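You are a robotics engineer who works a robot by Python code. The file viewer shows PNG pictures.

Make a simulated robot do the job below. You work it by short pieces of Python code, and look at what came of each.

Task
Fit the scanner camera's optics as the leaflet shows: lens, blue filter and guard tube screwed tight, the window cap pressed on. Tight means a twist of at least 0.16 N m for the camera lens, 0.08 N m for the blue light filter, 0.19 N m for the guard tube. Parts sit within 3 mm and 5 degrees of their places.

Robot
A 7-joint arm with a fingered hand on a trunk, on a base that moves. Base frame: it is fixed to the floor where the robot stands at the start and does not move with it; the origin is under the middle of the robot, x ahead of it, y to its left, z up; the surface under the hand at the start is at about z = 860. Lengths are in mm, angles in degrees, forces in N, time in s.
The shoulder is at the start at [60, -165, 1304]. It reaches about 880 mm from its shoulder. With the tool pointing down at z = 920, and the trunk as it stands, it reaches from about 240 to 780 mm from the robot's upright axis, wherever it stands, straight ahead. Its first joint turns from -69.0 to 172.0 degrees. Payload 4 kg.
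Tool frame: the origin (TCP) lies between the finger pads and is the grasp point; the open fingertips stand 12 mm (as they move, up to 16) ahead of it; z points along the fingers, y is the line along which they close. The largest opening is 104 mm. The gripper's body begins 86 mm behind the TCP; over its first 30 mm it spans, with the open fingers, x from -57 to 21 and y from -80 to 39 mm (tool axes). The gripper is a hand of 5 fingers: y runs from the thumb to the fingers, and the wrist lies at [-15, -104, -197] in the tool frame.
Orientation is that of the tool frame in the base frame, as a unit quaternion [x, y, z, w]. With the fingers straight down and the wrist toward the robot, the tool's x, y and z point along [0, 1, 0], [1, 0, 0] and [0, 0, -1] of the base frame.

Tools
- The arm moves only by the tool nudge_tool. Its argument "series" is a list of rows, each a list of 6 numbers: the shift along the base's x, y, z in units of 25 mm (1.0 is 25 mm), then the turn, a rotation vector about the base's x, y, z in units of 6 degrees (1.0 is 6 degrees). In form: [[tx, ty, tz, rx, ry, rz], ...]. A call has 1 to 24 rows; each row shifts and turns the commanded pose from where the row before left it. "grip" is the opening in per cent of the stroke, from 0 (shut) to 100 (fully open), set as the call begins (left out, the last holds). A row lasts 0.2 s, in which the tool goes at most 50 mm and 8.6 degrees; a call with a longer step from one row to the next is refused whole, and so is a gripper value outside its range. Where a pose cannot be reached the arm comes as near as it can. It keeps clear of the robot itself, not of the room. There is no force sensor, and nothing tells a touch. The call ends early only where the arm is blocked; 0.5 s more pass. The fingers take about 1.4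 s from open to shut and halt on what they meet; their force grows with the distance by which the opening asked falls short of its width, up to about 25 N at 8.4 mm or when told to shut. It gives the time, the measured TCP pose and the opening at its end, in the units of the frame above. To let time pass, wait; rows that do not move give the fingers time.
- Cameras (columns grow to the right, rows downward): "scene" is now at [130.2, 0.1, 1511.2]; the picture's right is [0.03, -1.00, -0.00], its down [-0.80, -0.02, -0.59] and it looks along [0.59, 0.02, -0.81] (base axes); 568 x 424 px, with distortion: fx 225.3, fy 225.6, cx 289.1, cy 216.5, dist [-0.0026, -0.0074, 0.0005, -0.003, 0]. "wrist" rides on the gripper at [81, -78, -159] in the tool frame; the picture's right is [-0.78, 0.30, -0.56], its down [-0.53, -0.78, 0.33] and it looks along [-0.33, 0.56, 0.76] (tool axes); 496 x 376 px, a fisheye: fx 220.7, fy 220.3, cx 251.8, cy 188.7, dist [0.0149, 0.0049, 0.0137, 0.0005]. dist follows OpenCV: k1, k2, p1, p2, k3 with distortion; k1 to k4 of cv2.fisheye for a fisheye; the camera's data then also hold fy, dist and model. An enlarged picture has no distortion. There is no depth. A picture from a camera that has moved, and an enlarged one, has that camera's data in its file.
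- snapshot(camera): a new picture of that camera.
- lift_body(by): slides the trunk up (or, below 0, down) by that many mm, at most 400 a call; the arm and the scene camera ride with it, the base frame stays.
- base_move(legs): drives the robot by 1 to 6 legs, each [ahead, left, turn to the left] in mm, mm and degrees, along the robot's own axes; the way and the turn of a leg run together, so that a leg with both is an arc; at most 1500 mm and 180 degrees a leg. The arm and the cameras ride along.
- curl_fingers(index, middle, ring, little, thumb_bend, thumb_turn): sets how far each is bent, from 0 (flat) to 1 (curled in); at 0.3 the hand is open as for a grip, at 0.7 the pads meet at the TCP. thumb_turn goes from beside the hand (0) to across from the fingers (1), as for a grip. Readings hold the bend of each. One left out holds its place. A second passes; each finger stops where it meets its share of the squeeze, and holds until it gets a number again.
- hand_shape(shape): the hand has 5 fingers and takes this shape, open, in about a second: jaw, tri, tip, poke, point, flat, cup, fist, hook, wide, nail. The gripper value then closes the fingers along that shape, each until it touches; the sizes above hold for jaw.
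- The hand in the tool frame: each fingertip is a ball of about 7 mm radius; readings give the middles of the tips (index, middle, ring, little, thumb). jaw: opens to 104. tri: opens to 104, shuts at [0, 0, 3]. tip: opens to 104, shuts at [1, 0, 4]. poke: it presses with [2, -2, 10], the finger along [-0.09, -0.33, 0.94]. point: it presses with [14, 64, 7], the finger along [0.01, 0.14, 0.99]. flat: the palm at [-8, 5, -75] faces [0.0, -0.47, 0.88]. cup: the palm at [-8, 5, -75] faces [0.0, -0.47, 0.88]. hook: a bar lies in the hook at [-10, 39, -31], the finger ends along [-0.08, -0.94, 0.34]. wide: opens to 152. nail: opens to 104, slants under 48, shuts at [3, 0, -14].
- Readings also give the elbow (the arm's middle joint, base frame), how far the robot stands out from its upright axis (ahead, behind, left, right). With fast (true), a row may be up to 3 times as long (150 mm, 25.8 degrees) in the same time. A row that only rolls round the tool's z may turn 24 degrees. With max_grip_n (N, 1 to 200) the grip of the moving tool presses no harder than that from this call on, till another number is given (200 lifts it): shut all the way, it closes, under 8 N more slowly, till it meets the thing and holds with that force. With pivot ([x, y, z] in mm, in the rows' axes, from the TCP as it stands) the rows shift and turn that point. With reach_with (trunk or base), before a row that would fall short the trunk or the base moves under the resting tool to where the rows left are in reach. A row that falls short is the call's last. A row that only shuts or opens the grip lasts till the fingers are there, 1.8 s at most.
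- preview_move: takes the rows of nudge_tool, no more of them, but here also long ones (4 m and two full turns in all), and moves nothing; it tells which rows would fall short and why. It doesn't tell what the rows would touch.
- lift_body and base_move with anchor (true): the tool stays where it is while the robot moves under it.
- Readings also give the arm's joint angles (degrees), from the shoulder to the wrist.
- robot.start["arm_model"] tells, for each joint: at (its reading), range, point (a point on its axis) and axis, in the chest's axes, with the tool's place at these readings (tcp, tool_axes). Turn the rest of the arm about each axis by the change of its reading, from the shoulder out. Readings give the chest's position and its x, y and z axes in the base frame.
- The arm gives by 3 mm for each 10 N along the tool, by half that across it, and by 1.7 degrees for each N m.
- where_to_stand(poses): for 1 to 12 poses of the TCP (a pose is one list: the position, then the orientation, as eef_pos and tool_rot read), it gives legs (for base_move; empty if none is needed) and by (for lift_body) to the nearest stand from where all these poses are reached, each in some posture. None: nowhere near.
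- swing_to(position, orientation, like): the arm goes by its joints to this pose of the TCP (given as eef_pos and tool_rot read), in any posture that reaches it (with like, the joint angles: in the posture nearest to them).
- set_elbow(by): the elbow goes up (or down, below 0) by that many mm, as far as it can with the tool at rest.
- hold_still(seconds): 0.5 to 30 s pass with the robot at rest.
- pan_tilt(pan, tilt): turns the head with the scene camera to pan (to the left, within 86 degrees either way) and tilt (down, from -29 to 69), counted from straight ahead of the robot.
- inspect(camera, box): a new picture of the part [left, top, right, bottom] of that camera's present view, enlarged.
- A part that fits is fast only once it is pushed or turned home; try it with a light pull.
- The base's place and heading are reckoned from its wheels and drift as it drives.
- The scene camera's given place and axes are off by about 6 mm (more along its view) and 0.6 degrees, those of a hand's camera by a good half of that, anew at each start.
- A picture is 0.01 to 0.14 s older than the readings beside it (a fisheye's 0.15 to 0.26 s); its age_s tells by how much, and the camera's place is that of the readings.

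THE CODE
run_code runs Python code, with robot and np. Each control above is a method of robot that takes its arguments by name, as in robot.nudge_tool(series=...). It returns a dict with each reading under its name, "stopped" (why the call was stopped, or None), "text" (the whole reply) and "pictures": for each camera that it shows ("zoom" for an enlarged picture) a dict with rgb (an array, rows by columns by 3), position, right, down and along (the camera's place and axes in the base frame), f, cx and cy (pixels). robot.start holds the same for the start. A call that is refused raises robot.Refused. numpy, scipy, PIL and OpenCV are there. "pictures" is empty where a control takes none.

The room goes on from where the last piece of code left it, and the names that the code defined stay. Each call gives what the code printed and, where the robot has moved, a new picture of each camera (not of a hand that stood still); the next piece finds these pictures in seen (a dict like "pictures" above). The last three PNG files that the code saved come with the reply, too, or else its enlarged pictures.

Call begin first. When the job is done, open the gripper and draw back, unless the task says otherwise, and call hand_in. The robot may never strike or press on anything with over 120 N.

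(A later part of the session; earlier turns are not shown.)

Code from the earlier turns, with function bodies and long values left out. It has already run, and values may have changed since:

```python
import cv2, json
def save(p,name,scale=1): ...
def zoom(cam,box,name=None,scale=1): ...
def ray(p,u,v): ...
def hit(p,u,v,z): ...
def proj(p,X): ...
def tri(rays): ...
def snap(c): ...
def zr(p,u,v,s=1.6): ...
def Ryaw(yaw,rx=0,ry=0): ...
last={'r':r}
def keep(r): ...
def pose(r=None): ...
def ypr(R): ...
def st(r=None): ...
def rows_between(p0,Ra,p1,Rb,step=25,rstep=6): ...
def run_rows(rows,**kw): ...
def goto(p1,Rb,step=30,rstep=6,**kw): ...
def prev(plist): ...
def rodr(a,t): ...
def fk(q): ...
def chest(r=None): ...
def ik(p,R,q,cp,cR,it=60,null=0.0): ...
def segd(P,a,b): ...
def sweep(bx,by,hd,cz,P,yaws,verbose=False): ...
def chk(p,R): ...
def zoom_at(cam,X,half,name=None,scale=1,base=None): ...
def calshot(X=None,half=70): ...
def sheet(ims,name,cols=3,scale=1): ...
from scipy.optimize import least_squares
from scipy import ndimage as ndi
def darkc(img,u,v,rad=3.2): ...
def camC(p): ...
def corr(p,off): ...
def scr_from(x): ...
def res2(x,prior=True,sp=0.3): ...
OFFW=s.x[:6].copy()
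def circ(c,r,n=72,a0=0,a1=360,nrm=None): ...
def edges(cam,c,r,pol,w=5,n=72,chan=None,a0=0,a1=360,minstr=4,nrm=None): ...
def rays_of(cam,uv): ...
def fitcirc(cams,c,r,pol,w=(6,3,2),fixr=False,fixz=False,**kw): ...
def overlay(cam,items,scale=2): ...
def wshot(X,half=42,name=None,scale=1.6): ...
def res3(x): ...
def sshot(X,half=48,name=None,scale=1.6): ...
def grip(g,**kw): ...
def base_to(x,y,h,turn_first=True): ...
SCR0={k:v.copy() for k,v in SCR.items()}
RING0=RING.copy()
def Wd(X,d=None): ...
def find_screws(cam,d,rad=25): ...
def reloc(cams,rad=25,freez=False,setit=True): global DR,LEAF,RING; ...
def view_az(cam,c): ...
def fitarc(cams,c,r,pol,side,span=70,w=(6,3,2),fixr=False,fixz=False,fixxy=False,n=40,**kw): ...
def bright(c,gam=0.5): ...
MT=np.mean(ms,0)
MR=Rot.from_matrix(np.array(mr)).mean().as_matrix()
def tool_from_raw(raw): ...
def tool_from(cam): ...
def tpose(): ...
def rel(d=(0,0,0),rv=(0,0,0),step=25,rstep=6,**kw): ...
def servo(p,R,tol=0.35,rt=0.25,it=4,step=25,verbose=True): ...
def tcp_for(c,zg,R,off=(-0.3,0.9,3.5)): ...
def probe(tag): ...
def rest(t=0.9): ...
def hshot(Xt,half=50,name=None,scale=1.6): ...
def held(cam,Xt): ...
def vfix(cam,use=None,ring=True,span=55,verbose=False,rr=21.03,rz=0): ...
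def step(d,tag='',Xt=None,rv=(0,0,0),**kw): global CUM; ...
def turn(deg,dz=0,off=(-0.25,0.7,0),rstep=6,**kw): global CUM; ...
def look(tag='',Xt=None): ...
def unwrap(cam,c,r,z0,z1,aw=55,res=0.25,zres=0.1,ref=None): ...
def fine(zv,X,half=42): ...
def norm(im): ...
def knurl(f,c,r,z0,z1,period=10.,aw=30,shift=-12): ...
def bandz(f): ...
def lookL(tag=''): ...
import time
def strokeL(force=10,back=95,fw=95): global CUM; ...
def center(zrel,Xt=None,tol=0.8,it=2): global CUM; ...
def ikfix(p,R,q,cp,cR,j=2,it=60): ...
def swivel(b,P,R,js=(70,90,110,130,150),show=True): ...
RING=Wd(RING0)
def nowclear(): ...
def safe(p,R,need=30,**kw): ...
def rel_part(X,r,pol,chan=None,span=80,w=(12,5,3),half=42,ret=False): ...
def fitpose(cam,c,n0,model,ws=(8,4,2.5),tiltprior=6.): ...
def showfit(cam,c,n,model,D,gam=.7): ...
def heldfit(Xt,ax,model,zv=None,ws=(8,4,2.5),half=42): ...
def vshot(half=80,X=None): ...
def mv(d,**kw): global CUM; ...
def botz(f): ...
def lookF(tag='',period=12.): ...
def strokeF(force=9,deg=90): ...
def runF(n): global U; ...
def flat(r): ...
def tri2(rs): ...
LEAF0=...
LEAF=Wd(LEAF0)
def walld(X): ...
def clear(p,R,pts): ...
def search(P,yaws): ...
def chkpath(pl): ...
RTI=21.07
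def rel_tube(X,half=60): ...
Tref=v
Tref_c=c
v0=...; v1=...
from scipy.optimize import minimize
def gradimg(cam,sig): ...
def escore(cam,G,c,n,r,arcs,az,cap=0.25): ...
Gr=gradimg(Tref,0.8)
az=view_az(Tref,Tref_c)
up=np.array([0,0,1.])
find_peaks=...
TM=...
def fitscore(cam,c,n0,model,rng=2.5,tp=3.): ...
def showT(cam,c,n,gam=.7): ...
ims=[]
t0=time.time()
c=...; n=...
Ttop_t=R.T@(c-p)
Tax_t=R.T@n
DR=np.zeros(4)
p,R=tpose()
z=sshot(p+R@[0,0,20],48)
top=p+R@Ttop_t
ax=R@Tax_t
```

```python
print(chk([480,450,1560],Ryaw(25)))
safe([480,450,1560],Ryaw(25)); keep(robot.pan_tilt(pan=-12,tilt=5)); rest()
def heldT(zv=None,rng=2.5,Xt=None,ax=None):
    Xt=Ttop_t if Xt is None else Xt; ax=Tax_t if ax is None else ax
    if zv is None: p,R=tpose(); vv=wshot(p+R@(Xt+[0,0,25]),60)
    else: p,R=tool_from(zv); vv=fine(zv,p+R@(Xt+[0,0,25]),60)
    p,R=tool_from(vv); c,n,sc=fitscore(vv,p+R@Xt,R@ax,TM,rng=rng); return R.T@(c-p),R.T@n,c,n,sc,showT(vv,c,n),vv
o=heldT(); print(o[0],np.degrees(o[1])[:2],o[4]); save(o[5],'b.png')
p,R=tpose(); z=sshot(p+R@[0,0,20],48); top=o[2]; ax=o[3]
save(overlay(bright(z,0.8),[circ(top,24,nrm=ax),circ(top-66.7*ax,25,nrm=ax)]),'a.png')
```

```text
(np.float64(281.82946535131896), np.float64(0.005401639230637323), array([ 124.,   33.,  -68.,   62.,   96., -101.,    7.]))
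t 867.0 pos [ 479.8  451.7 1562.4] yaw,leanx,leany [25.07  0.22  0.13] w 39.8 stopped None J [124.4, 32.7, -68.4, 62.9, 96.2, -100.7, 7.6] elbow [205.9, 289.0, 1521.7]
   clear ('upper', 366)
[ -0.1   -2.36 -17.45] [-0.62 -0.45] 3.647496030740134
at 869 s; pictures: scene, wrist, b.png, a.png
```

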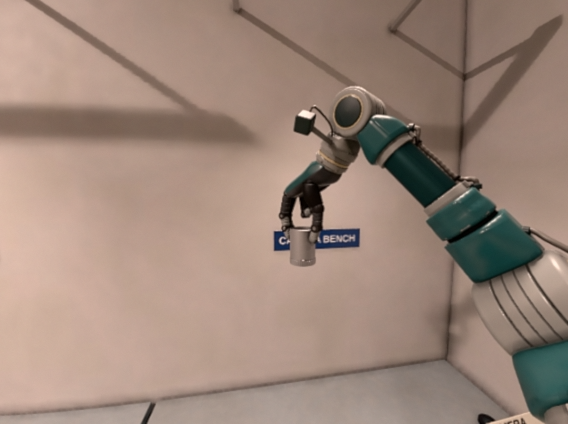

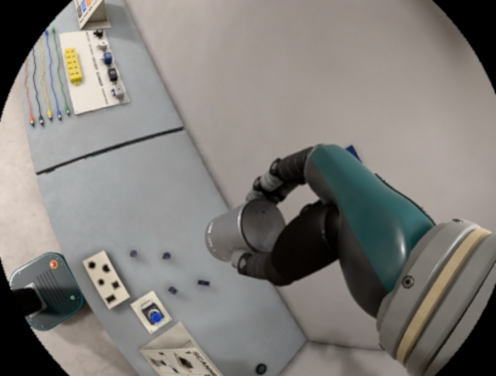

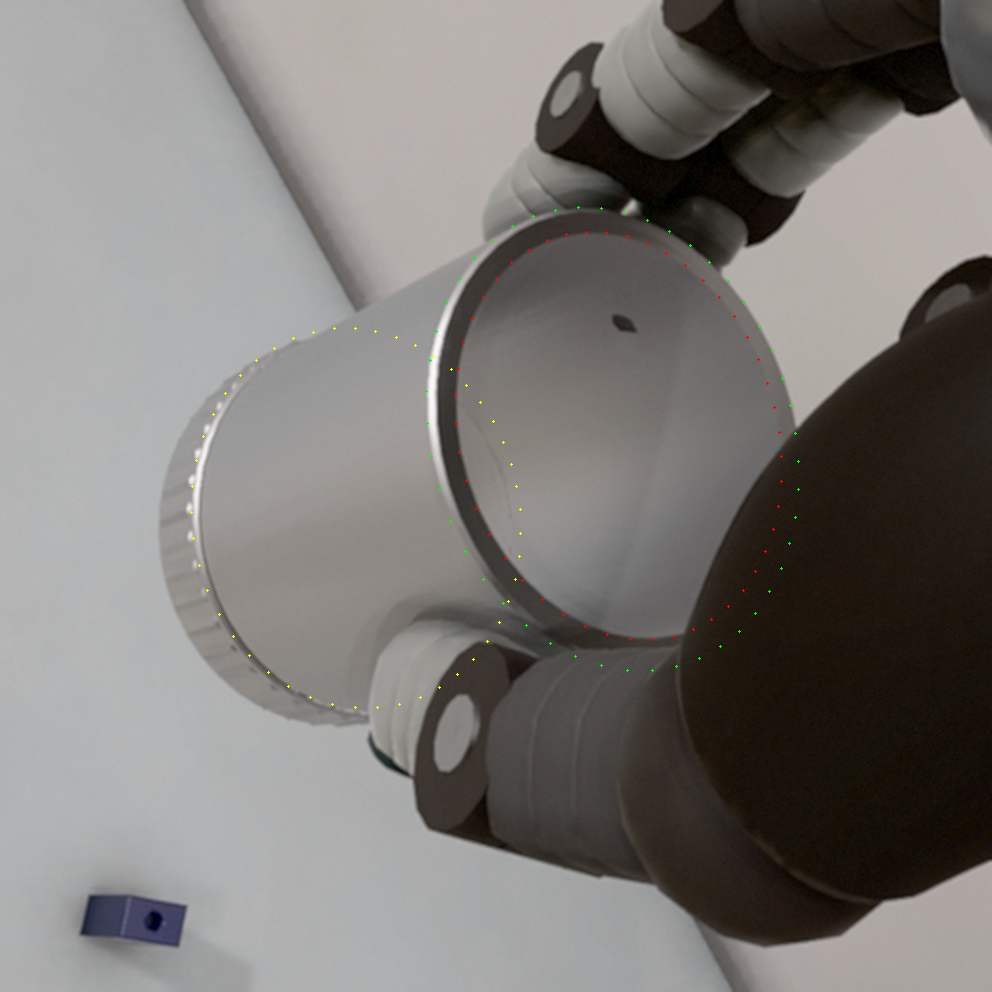

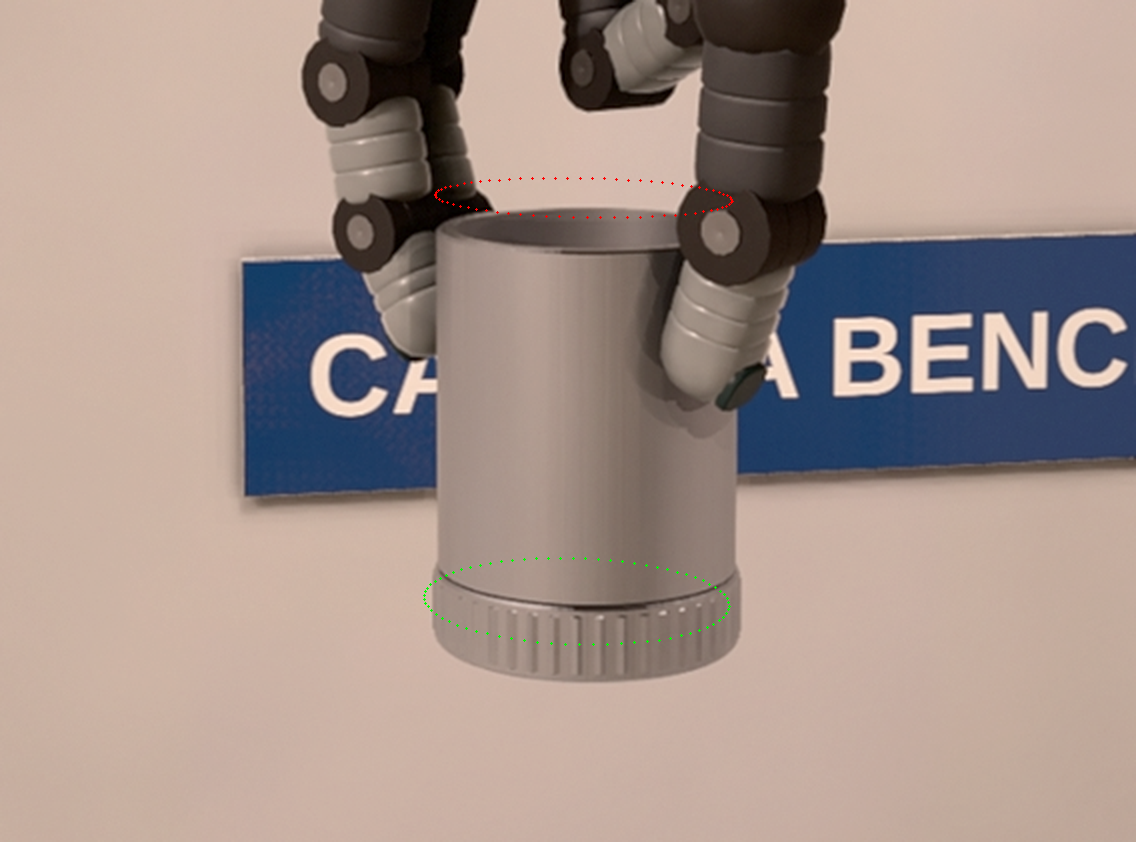

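```python
Ttop_t,Tax_t=o[0],o[1]
safe([470,440,1330],Ryaw(5)); keep(robot.pan_tilt(pan=-34,tilt=55)); grip(0,max_grip_n=12)
safe([420,390,1160],Ryaw(-20)); safe([345,335,1075],Ryaw(-35)); rest(); A=[vshot(80)]
safe([340,325,1075],Ryaw(-10),need=25); rest(); A.append(vshot(80)); reloc(A,rad=12); print(RING)
o=heldT(); print(o[0],np.degrees(o[1])[:2],o[4],last['r']['gripper_width']); save(o[5],'a.png'); Ttop_t,Tax_t=o[0],o[1]
```

```text
t 871.2 pos [ 467.   436.6 1330.7] yaw,leanx,leany [ 5.11 -0.33  0.15] w 39.7 stopped None J [105.1, 53.6, -76.6, 106.6, 80.9, -84.9, 42.8] elbow [164.0, 199.6, 1406.7]
   clear ('upper', 283)
t 875.5 pos [ 420.6  395.5 1158.5] yaw,leanx,leany [-20.36  -0.22  -0.29] w 40.6 stopped None J [88.7, 63.7, -86.4, 125.5, 54.7, -84.1, 77.5] elbow [120.2, 165.9, 1345.6]
   clear ('fing', 141)
t 877.5 pos [ 345.5  330.4 1074.8] yaw,leanx,leany [-34.72  -0.26  -0.  ] w 40.6 stopped None J [77.2, 77.1, -92.8, 134.2, 39.6, -81.4, 93.1] elbow [40.3, 142.5, 1327.0]
   clear ('fing', 51)
t 879.9 pos [ 338.9  327.5 1075.9] yaw,leanx,leany [-10.14   0.51   0.28] w 40.6 stopped None J [76.1, 86.6, -92.3, 133.4, 43.7, -58.8, 65.7] elbow [-13.5, 138.5, 1340.6]
   clear ('fing', 62)
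reloc [0.15 2.62 0.81 0.  ] [('s1', [-0.3, -1.5]), ('s3', [0.4, -1.9]), ('s1', [-0.4, 1.0]), ('s3', [0.0, 0.7]), ('s4', [-0.5, 0.2])]
[376.75 297.72 928.5 ]
[ -0.76  -2.05 -17.46] [-0.62 -0.32] 3.2795561287139146 40.6
at 881 s; pictures: scene, wrist, a.png
```

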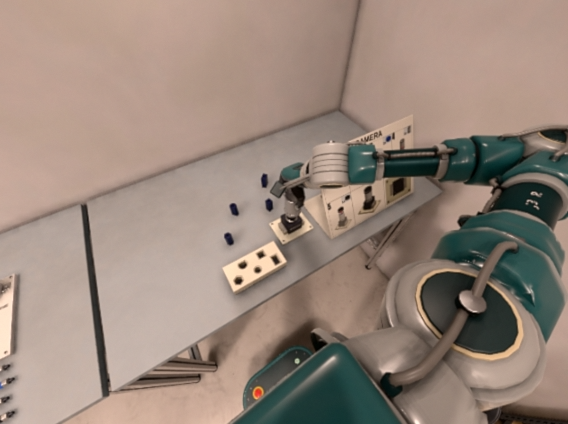

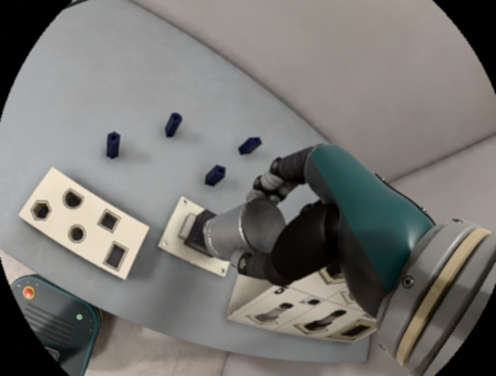

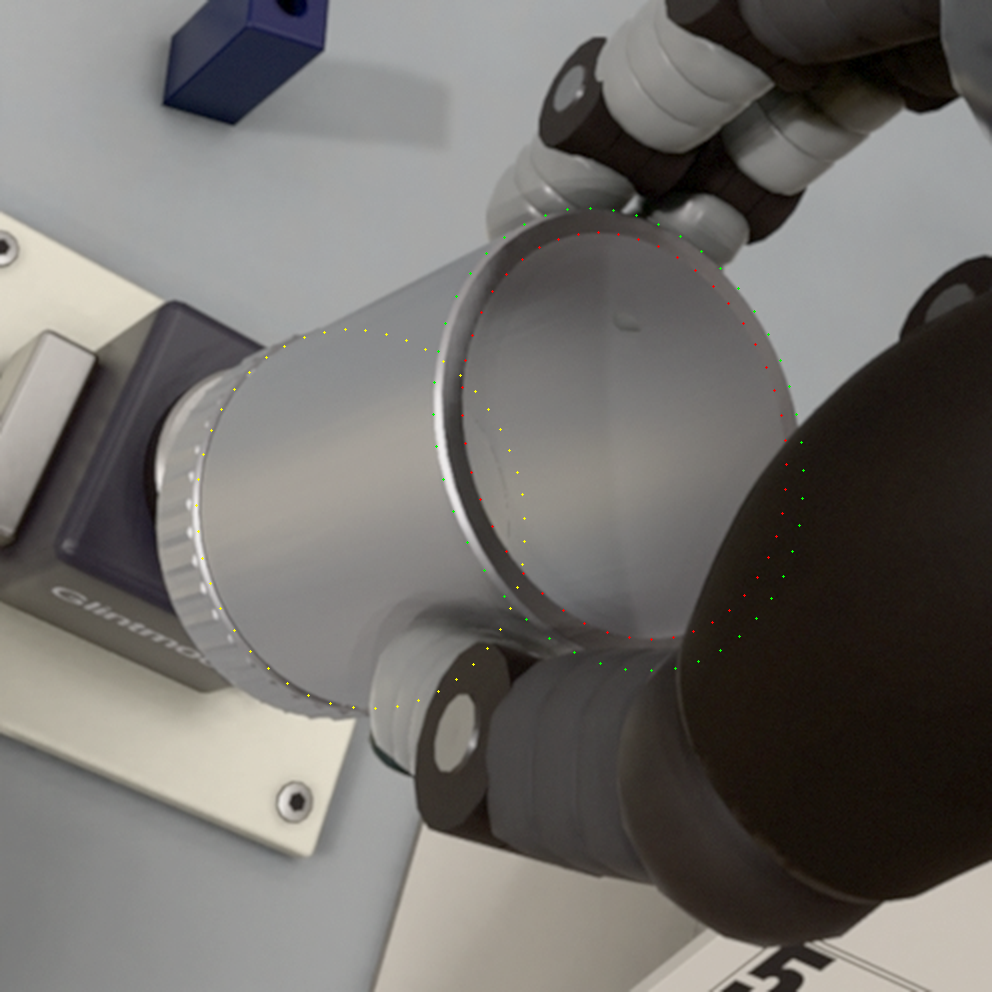

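```python
def reloc2(cams,rad=12):
    global DR,LEAF,RING
    ob=[(i,n,uv) for i,c in enumerate(cams) for n,uv in find_screws(c,DR,rad).items()]
    def f(x):
        d=np.r_[x[:3],0]; T=x[3:].reshape(-1,3)
        return np.r_[np.concatenate([(proj(cams[i],Wd(SCR0[n],d)-T[i])[0]-uv)/0.3 for i,n,uv in ob]),x[3:]/0.7]
    s=least_squares(f,np.r_[DR[:3],np.zeros(3*len(cams))],loss='cauchy',f_scale=2); DR=np.r_[s.x[:3],0]; LEAF=Wd(LEAF0); RING=Wd(RING0)
    print('reloc2',DR,len(ob),np.abs(s.fun).max().round(1))
TL_=66.7; Tbot_t=Ttop_t-TL_*Tax_t; print(Tbot_t)
Rp=Ryaw(-10)
safe(RING+[0,0,70]-Ryaw(-50)@Tbot_t,Ryaw(-50),need=20,step=15); rest(); A.append(vshot(80))
safe(RING+[0,0,64]-Rp@Tbot_t,Rp,need=20,step=15); rest(); A.append(vshot(80)); reloc2(A)
CUM=np.zeros(3); LOGT=[]
def lookT(tag='',fit=True,ring=False):
    rest(); z=vfix(vshot(80,RING-[0,0,25]),ring=ring); e=held(z,Tbot_t)-RING; s_=''; im=None
    if fit:
        o=heldT(z,rng=1.8); im=o[5]; s_='| tube %s tilt %s sc %.2f'%(o[2]-TL_*o[3]-RING,np.degrees(o[3][:2]),o[4]); LOGT.append(o)
    print('%-6s'%tag,'hand',e,'diff',e-CUM,'ypr',ypr(tool_from(z)[1]),s_,'nsc',z['nsc'],last['r']['stopped'] or '')
    return z,e,im
z,e,im=lookT(); save(im,'a.png')
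zs=sshot(RING+[0,0,55]); o=LOGT[-1]
save(overlay(bright(zs,.8),[circ(RING,21),circ(o[2]-TL_*o[3],25),circ(RING+[0,0,49],16.7)]),'b.png')
```

```text
[-0.03 -1.68 49.24]
t 882.8 pos [ 380.   295.4 1048.5] yaw,leanx,leany [-49.76  -0.55   0.17] w 40.6 stopped None J [79.3, 71.3, -96.3, 123.1, 41.4, -85.3, 102.8] elbow [77.0, 151.5, 1317.1]
   clear ('fing', 23)
t 885.4 pos [ 377.3  298.7 1041.5] yaw,leanx,leany [-10.14  -0.23   0.1 ] w 40.6 stopped None J [77.5, 82.2, -96.7, 122.5, 44.6, -52.9, 62.0] elbow [13.5, 140.0, 1325.1]
   clear ('fing', 40)
reloc2 [-0.47  3.62  0.68  0.  ] 13 30.2
       hand [ 0.65 -0.42 63.9 ] diff [ 0.65 -0.42 63.9 ] ypr [-10.27  -0.1    0.22] | tube [ 0.93  0.4  65.9 ] tilt [-1.75  0.46] sc 3.28 nsc 3
at 887 s; pictures: scene, wrist, a.png, b.png
```

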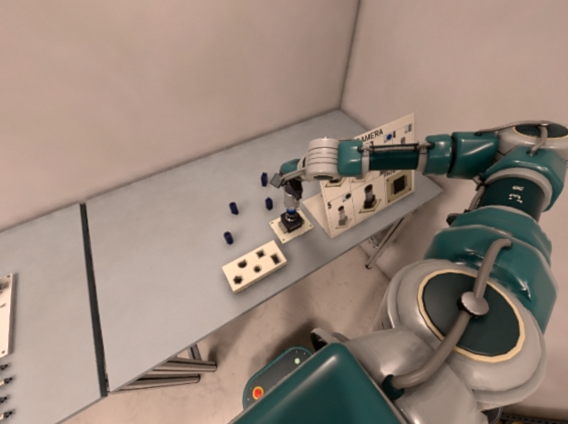

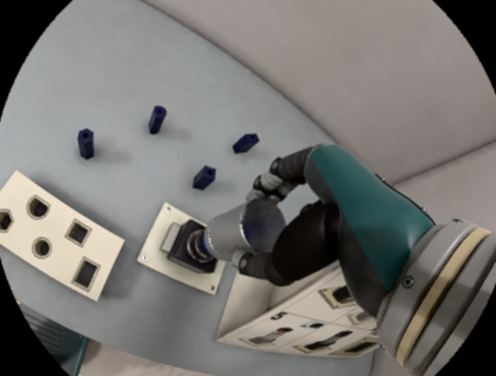

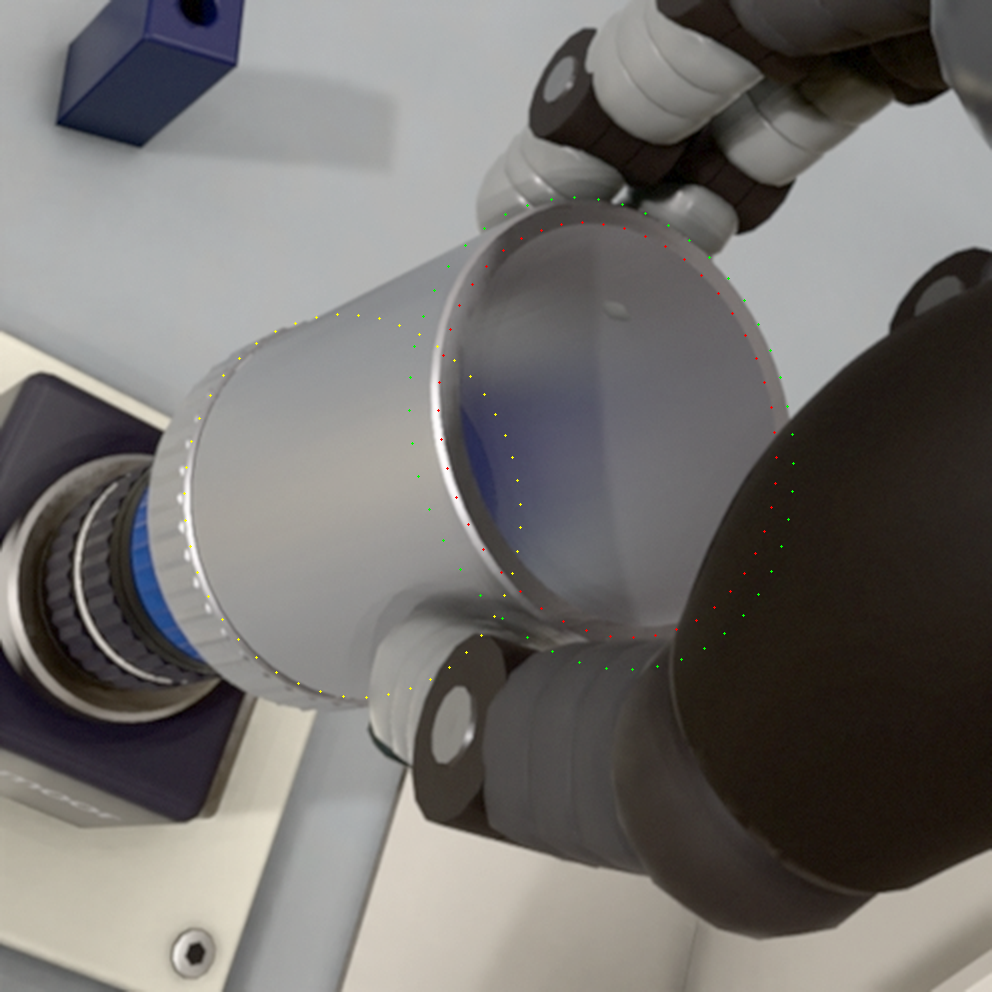

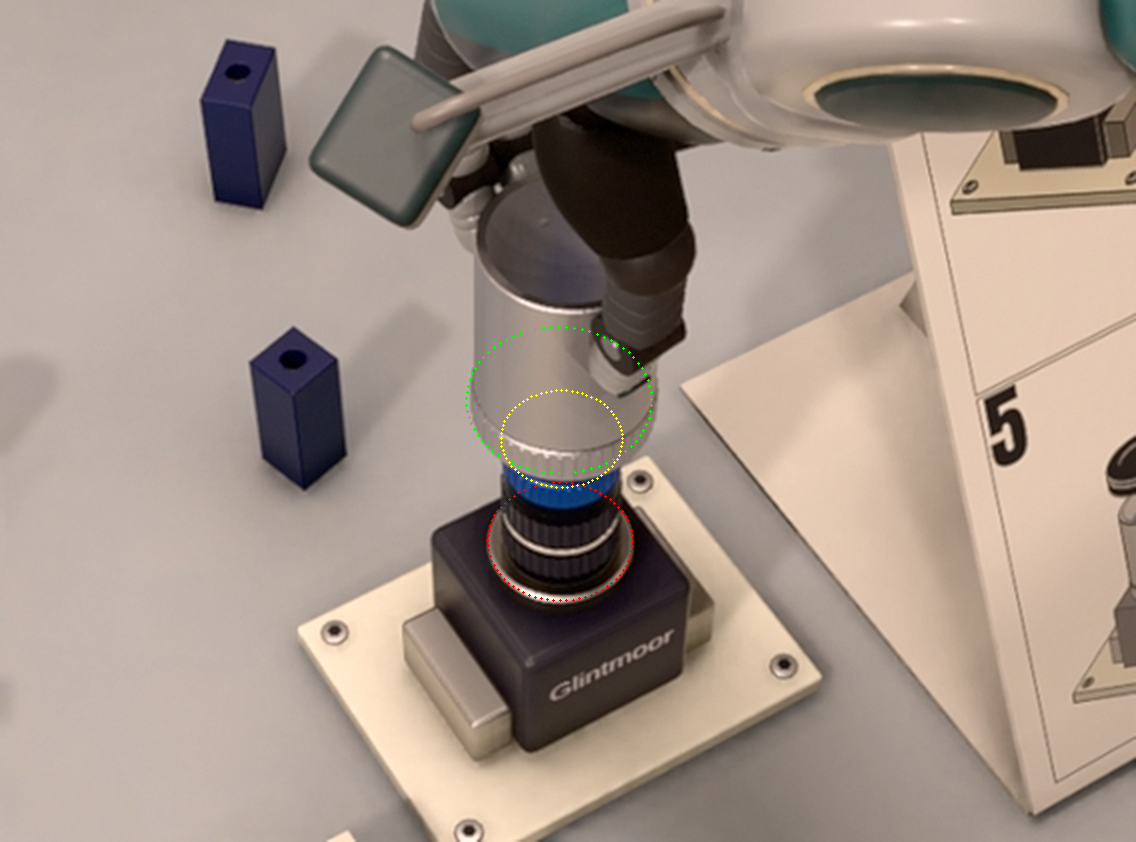

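```python
TM=[(21.07,0,[(-170,-75),(165,190)],1.5),(24.0,-0.5,[(-175,-95)],1.),(24.0,-55.5,[(-75,25)],1.),(24.0,-54.0,[(-75,25)],0.5),(25.0,-66.6,[(-70,20)],1.0),(21.07,0,[(-75,25)],0.4)]
def mv(d,stp=4,**kw):
    global CUM
    rel(d,step=stp,**kw); CUM=CUM+np.array(d,float)
for zt in (44,24,9):
    mv([-e[0]*.6,-e[1]*.6,zt-e[2]],stp=5); z,e,im=lookT()
save(im,'a.png')
zs=sshot(RING+[0,0,25]); o=LOGT[-1]
save(overlay(bright(zs,.8),[circ(RING,21),circ(RING+e,25)]),'b.png')
```

```text
hand [ 1.02 -0.47 44.27] diff [ 1.41 -0.72 64.17] ypr [-10.26  -0.14   0.26] | tube [ 1.33 -0.55 45.33] tilt [-1.07  0.71] sc 4.10 nsc 3 
       hand [ 0.32 -0.44 23.47] diff [ 1.32 -0.97 63.64] ypr [-10.29  -0.14   0.12] | tube [-0.14 -0.88 23.17] tilt [ 0.71 -0.34] sc 4.48 nsc 3 
       hand [-0.73 -0.87  8.45] diff [ 0.46 -1.66 63.09] ypr [-10.26  -0.15   0.19] | tube [-1.19 -1.23  8.27] tilt [ 0.66 -0.41] sc 4.50 nsc 3
at 893 s; pictures: scene, wrist, a.png, b.png
```

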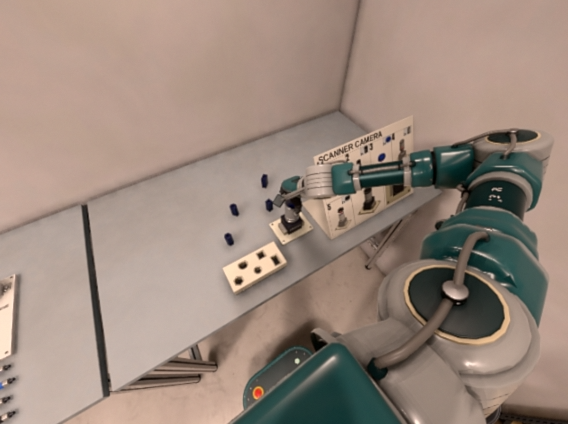

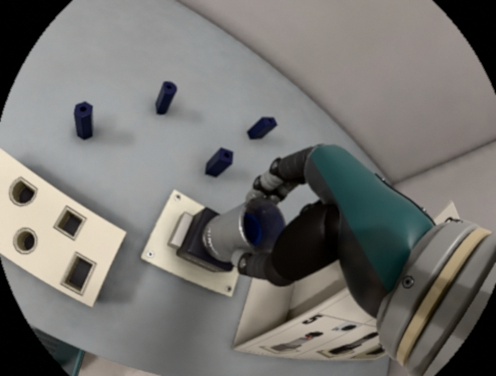

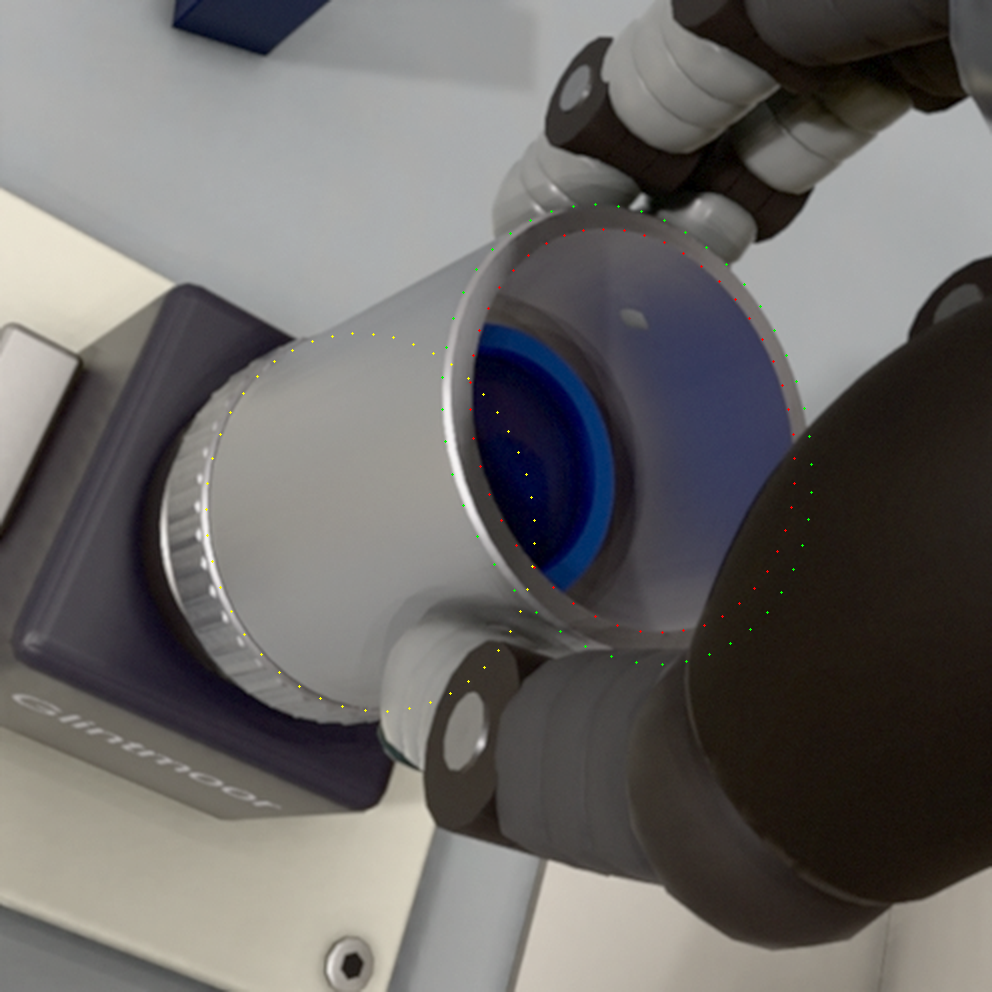

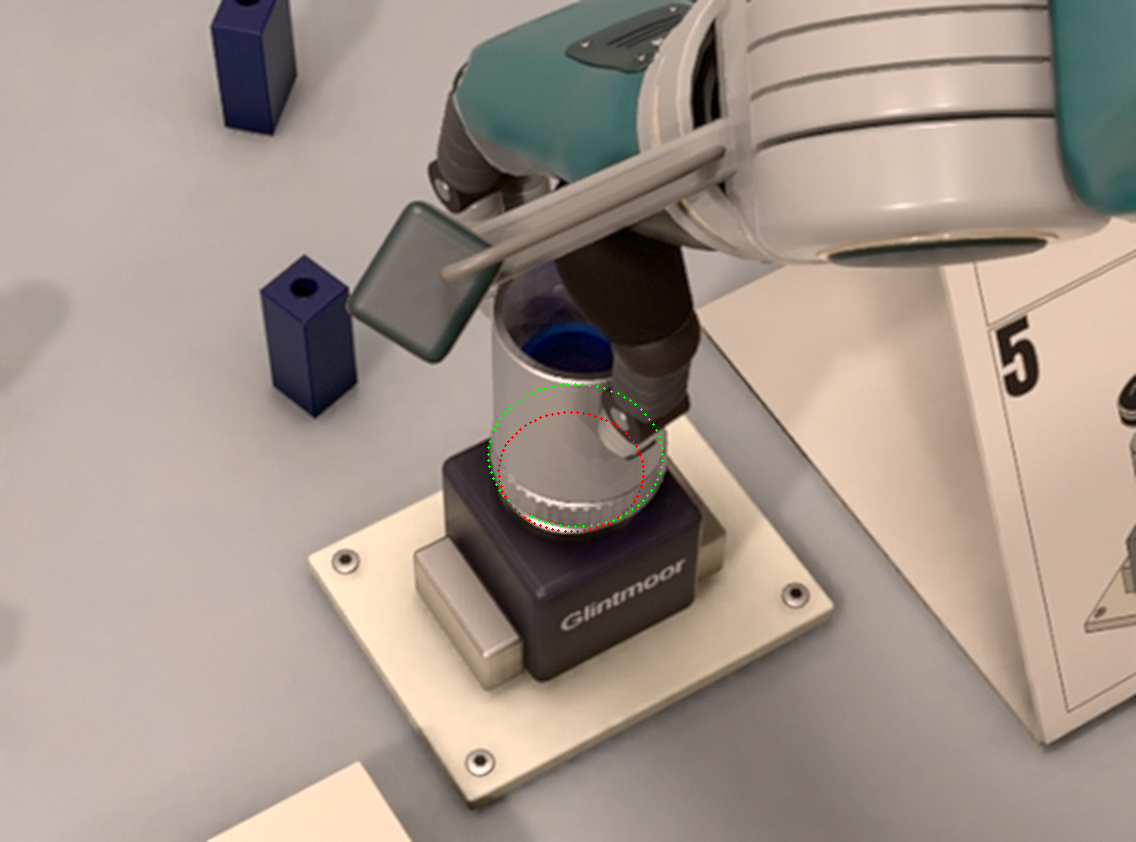

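```python
Ttop_t=np.mean([o[0] for o in LOGT[-2:]],0); Tax_t=np.mean([o[1] for o in LOGT[-2:]],0); Tbot_t=Ttop_t-TL_*Tax_t; print(Tbot_t)
e=held(z,Tbot_t)-RING
mv([-e[0]*.8,-e[1]*.8,4.5-e[2]]); z,e,im=lookT()
for dz in (-2,-1.8,-1.5,-1.2):
    mv([-e[0]*.6,-e[1]*.6,dz] if e[2]>0.8 else [0,0,dz]); z,e,im=lookT()
save(im,'a.png')
zs=sshot(RING+[0,0,25]); save(overlay(bright(zs,.8),[circ(RING,25)]),'b.png')
```

```text
[-0.51 -2.05 49.48]
       hand [-0.33  0.47  4.73] diff [-0.09 -1.34 63.08] ypr [-10.27  -0.17   0.15] | tube [-0.34  0.25  4.37] tilt [ 0.95 -0.3 ] sc 4.51 nsc 3 
       hand [-0.3  -0.11  3.99] diff [-0.25 -1.64 64.33] ypr [-10.27  -0.14   0.19] | tube [-0.3   0.52  3.93] tilt [ 0.75 -1.13] sc 4.50 nsc 3 
       hand [-0.48 -0.11  2.55] diff [-0.62 -1.7  64.7 ] ypr [-10.26  -0.12   0.14] | tube [-0.96  1.58  4.02] tilt [-0.5  -0.34] sc 4.27 nsc 3 
       hand [-0.1  1.7  1.4] diff [-0.53  0.05 65.05] ypr [-10.16  -0.01   0.25] | tube [-1.42  1.26  1.12] tilt [0.29 0.36] sc 4.45 nsc 3 
       hand [-0.12  1.81  1.32] diff [-0.6   1.18 66.17] ypr [-10.09  -0.01   0.31] | tube [-1.52  1.35  1.52] tilt [0.21 0.52] sc 4.44 nsc 3
at 900 s; pictures: scene, wrist, a.png, b.png
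```

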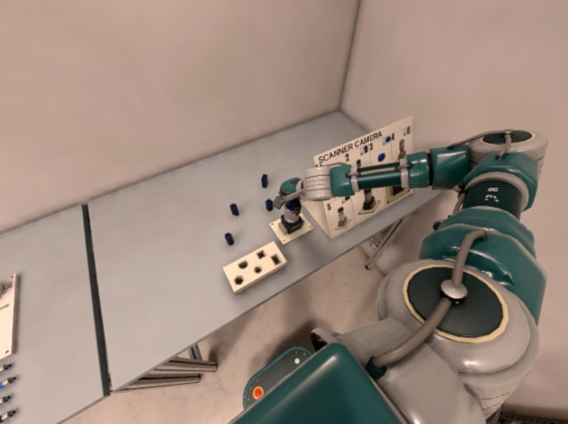

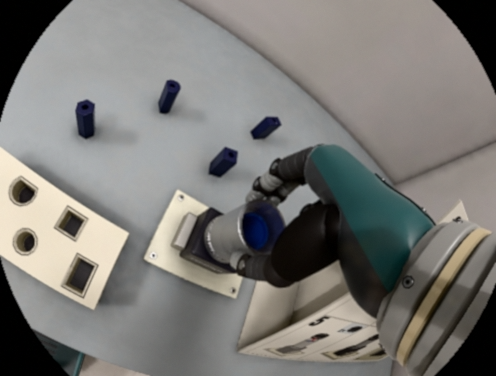

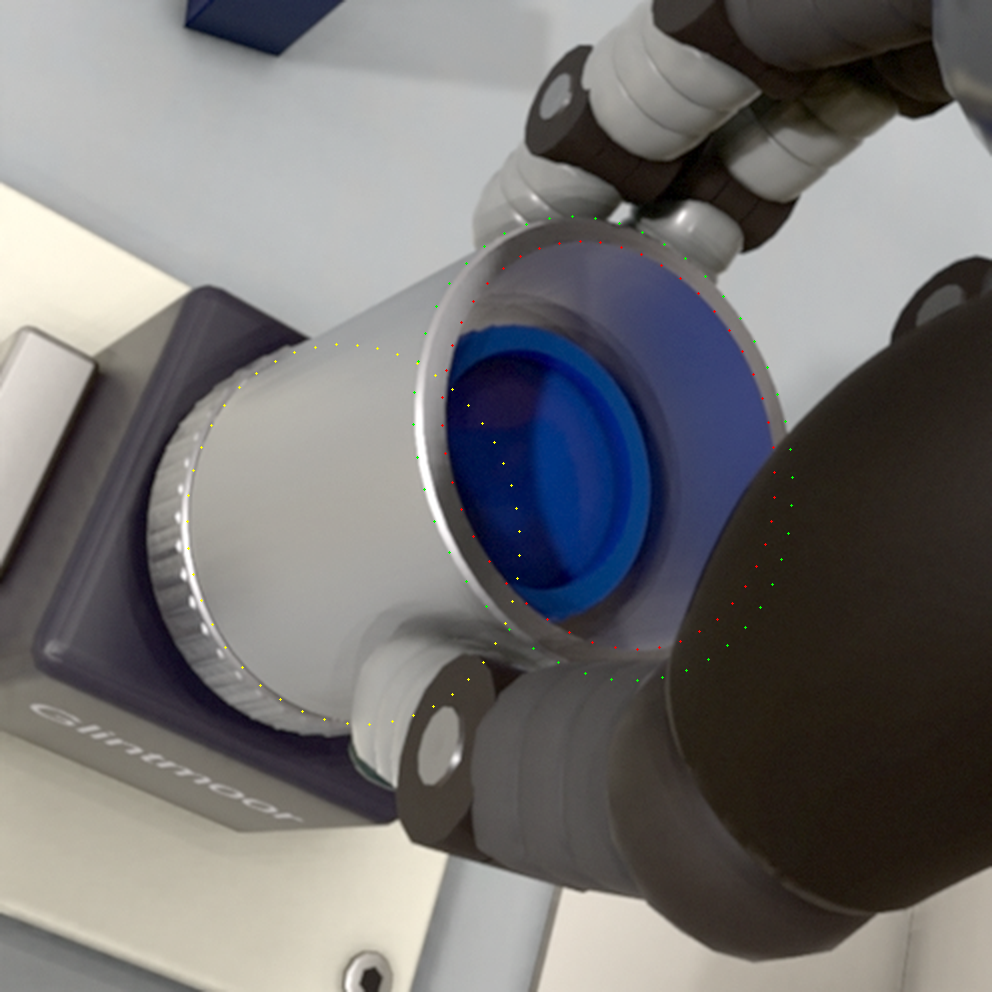

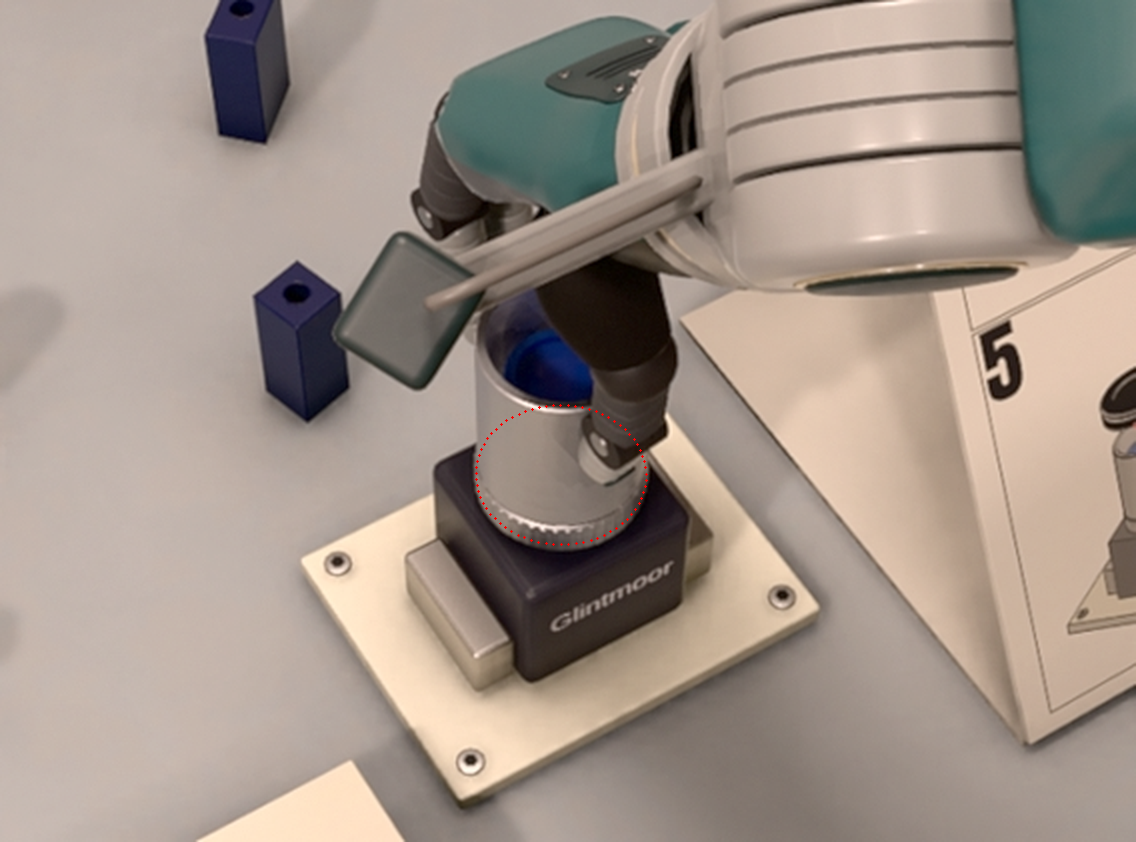

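```python
k_=1.016; TM=[(r*k_,dz*k_,a,w) for r,dz,a,w in TM]; TL_*=k_; RTI*=k_
camt=MT+MR@OFFW[:3]; o=LOGT[-1]; Ttop_t=camt+(o[0]-camt)*k_; Tax_t=o[1]; Tbot_t=Ttop_t-TL_*Tax_t; print(Ttop_t,Tbot_t)
z,e,im=lookT()
mv([0,2.0,0.6]); z,e,im=lookT()
```

```text
[ -1.54  -2.08 -15.23] [-2.55 -2.14 52.53]
       hand [-0.56 -0.14 -1.75] diff [-1.05 -0.77 63.1 ] ypr [-10.08  -0.01   0.33] | tube [-0.55 -0.2  -1.84] tilt [0.3  0.57] sc 4.39 nsc 3 
       hand [-0.74  0.54 -1.56] diff [-1.22 -2.09 62.69] ypr [-10.29  -0.02   0.23] | tube [-0.53 -0.18 -1.87] tilt [0.17 0.51] sc 4.42 nsc 3
at 903 s; pictures: scene, wrist, 1809_zoom.png, 1813_zoom.png, 1815_zoom.png
```

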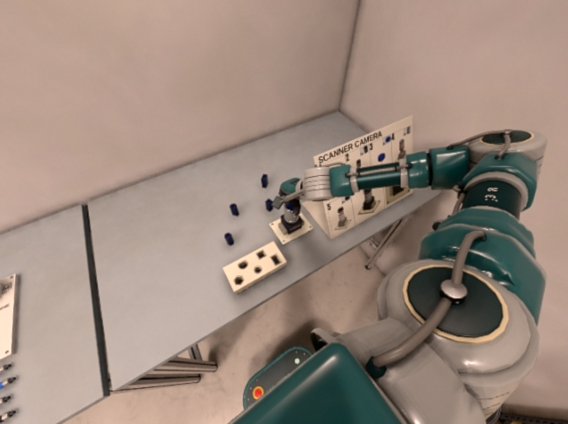

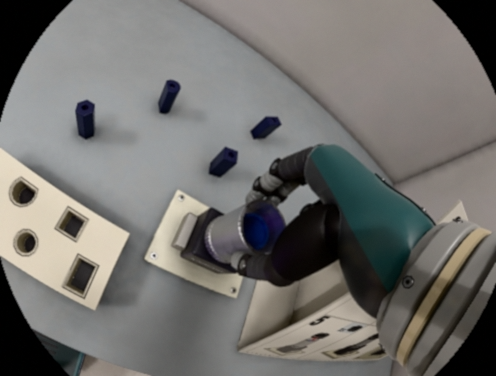

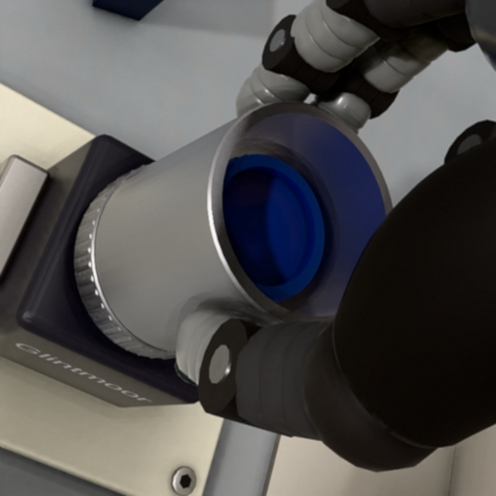

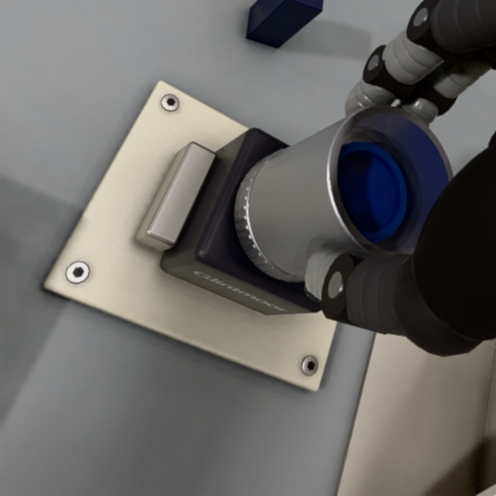

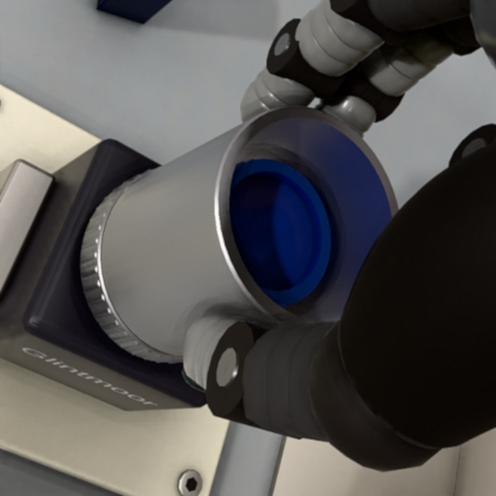

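```python
offT=(-1.8,-2.1,0); ims=[]
for a in (-31,-31,-31):
    turn(a,off=offT,dz=-0.1); z,e,im=lookT('turn'); ims.append(im[150:800,120:820]); print(nowclear())
mv([0,0,2.5]); z,e,im=lookT('ease'); mv([0,0,2.2]); z,e,im=lookT('pull'); ims.append(im[150:800,120:820])
sheet(ims,'a.png',2)
```

```text
turn   hand [-0.08  0.2  -1.8 ] diff [-0.57 -2.44 62.55] ypr [-41.1    0.14  -0.  ] | tube [-0.31  0.16 -1.7 ] tilt [0.3  0.52] sc 4.57 nsc 2 
('fing', 36)
turn   hand [ 0.    0.63 -1.93] diff [-0.48 -2.   62.52] ypr [-72.4   -0.     0.11] | tube [-0.02  0.22 -1.67] tilt [0.46 0.35] sc 4.73 nsc 3 
('fing', 32)
turn   hand [ 0.94  0.5  -1.72] diff [ 0.45 -2.14 62.83] ypr [-103.45   -0.15   -0.28] | tube [-0.18 -0.52 -1.7 ] tilt [0.64 0.75] sc 4.49 nsc 3 
('fing', 37)
ease   hand [ 0.93  0.55 -1.31] diff [ 0.45 -2.08 60.74] ypr [-103.48   -0.17   -0.29] | tube [-0.34 -0.55 -2.29] tilt [0.61 0.45] sc 4.51 nsc 3 
pull   hand [ 1.01  0.56 -0.73] diff [ 0.52 -2.08 59.12] ypr [-103.53   -0.26   -0.28] | tube [-0.08 -0.37 -1.42] tilt [0.69 0.76] sc 4.40 nsc 3
at 913 s; pictures: scene, wrist, a.png
```

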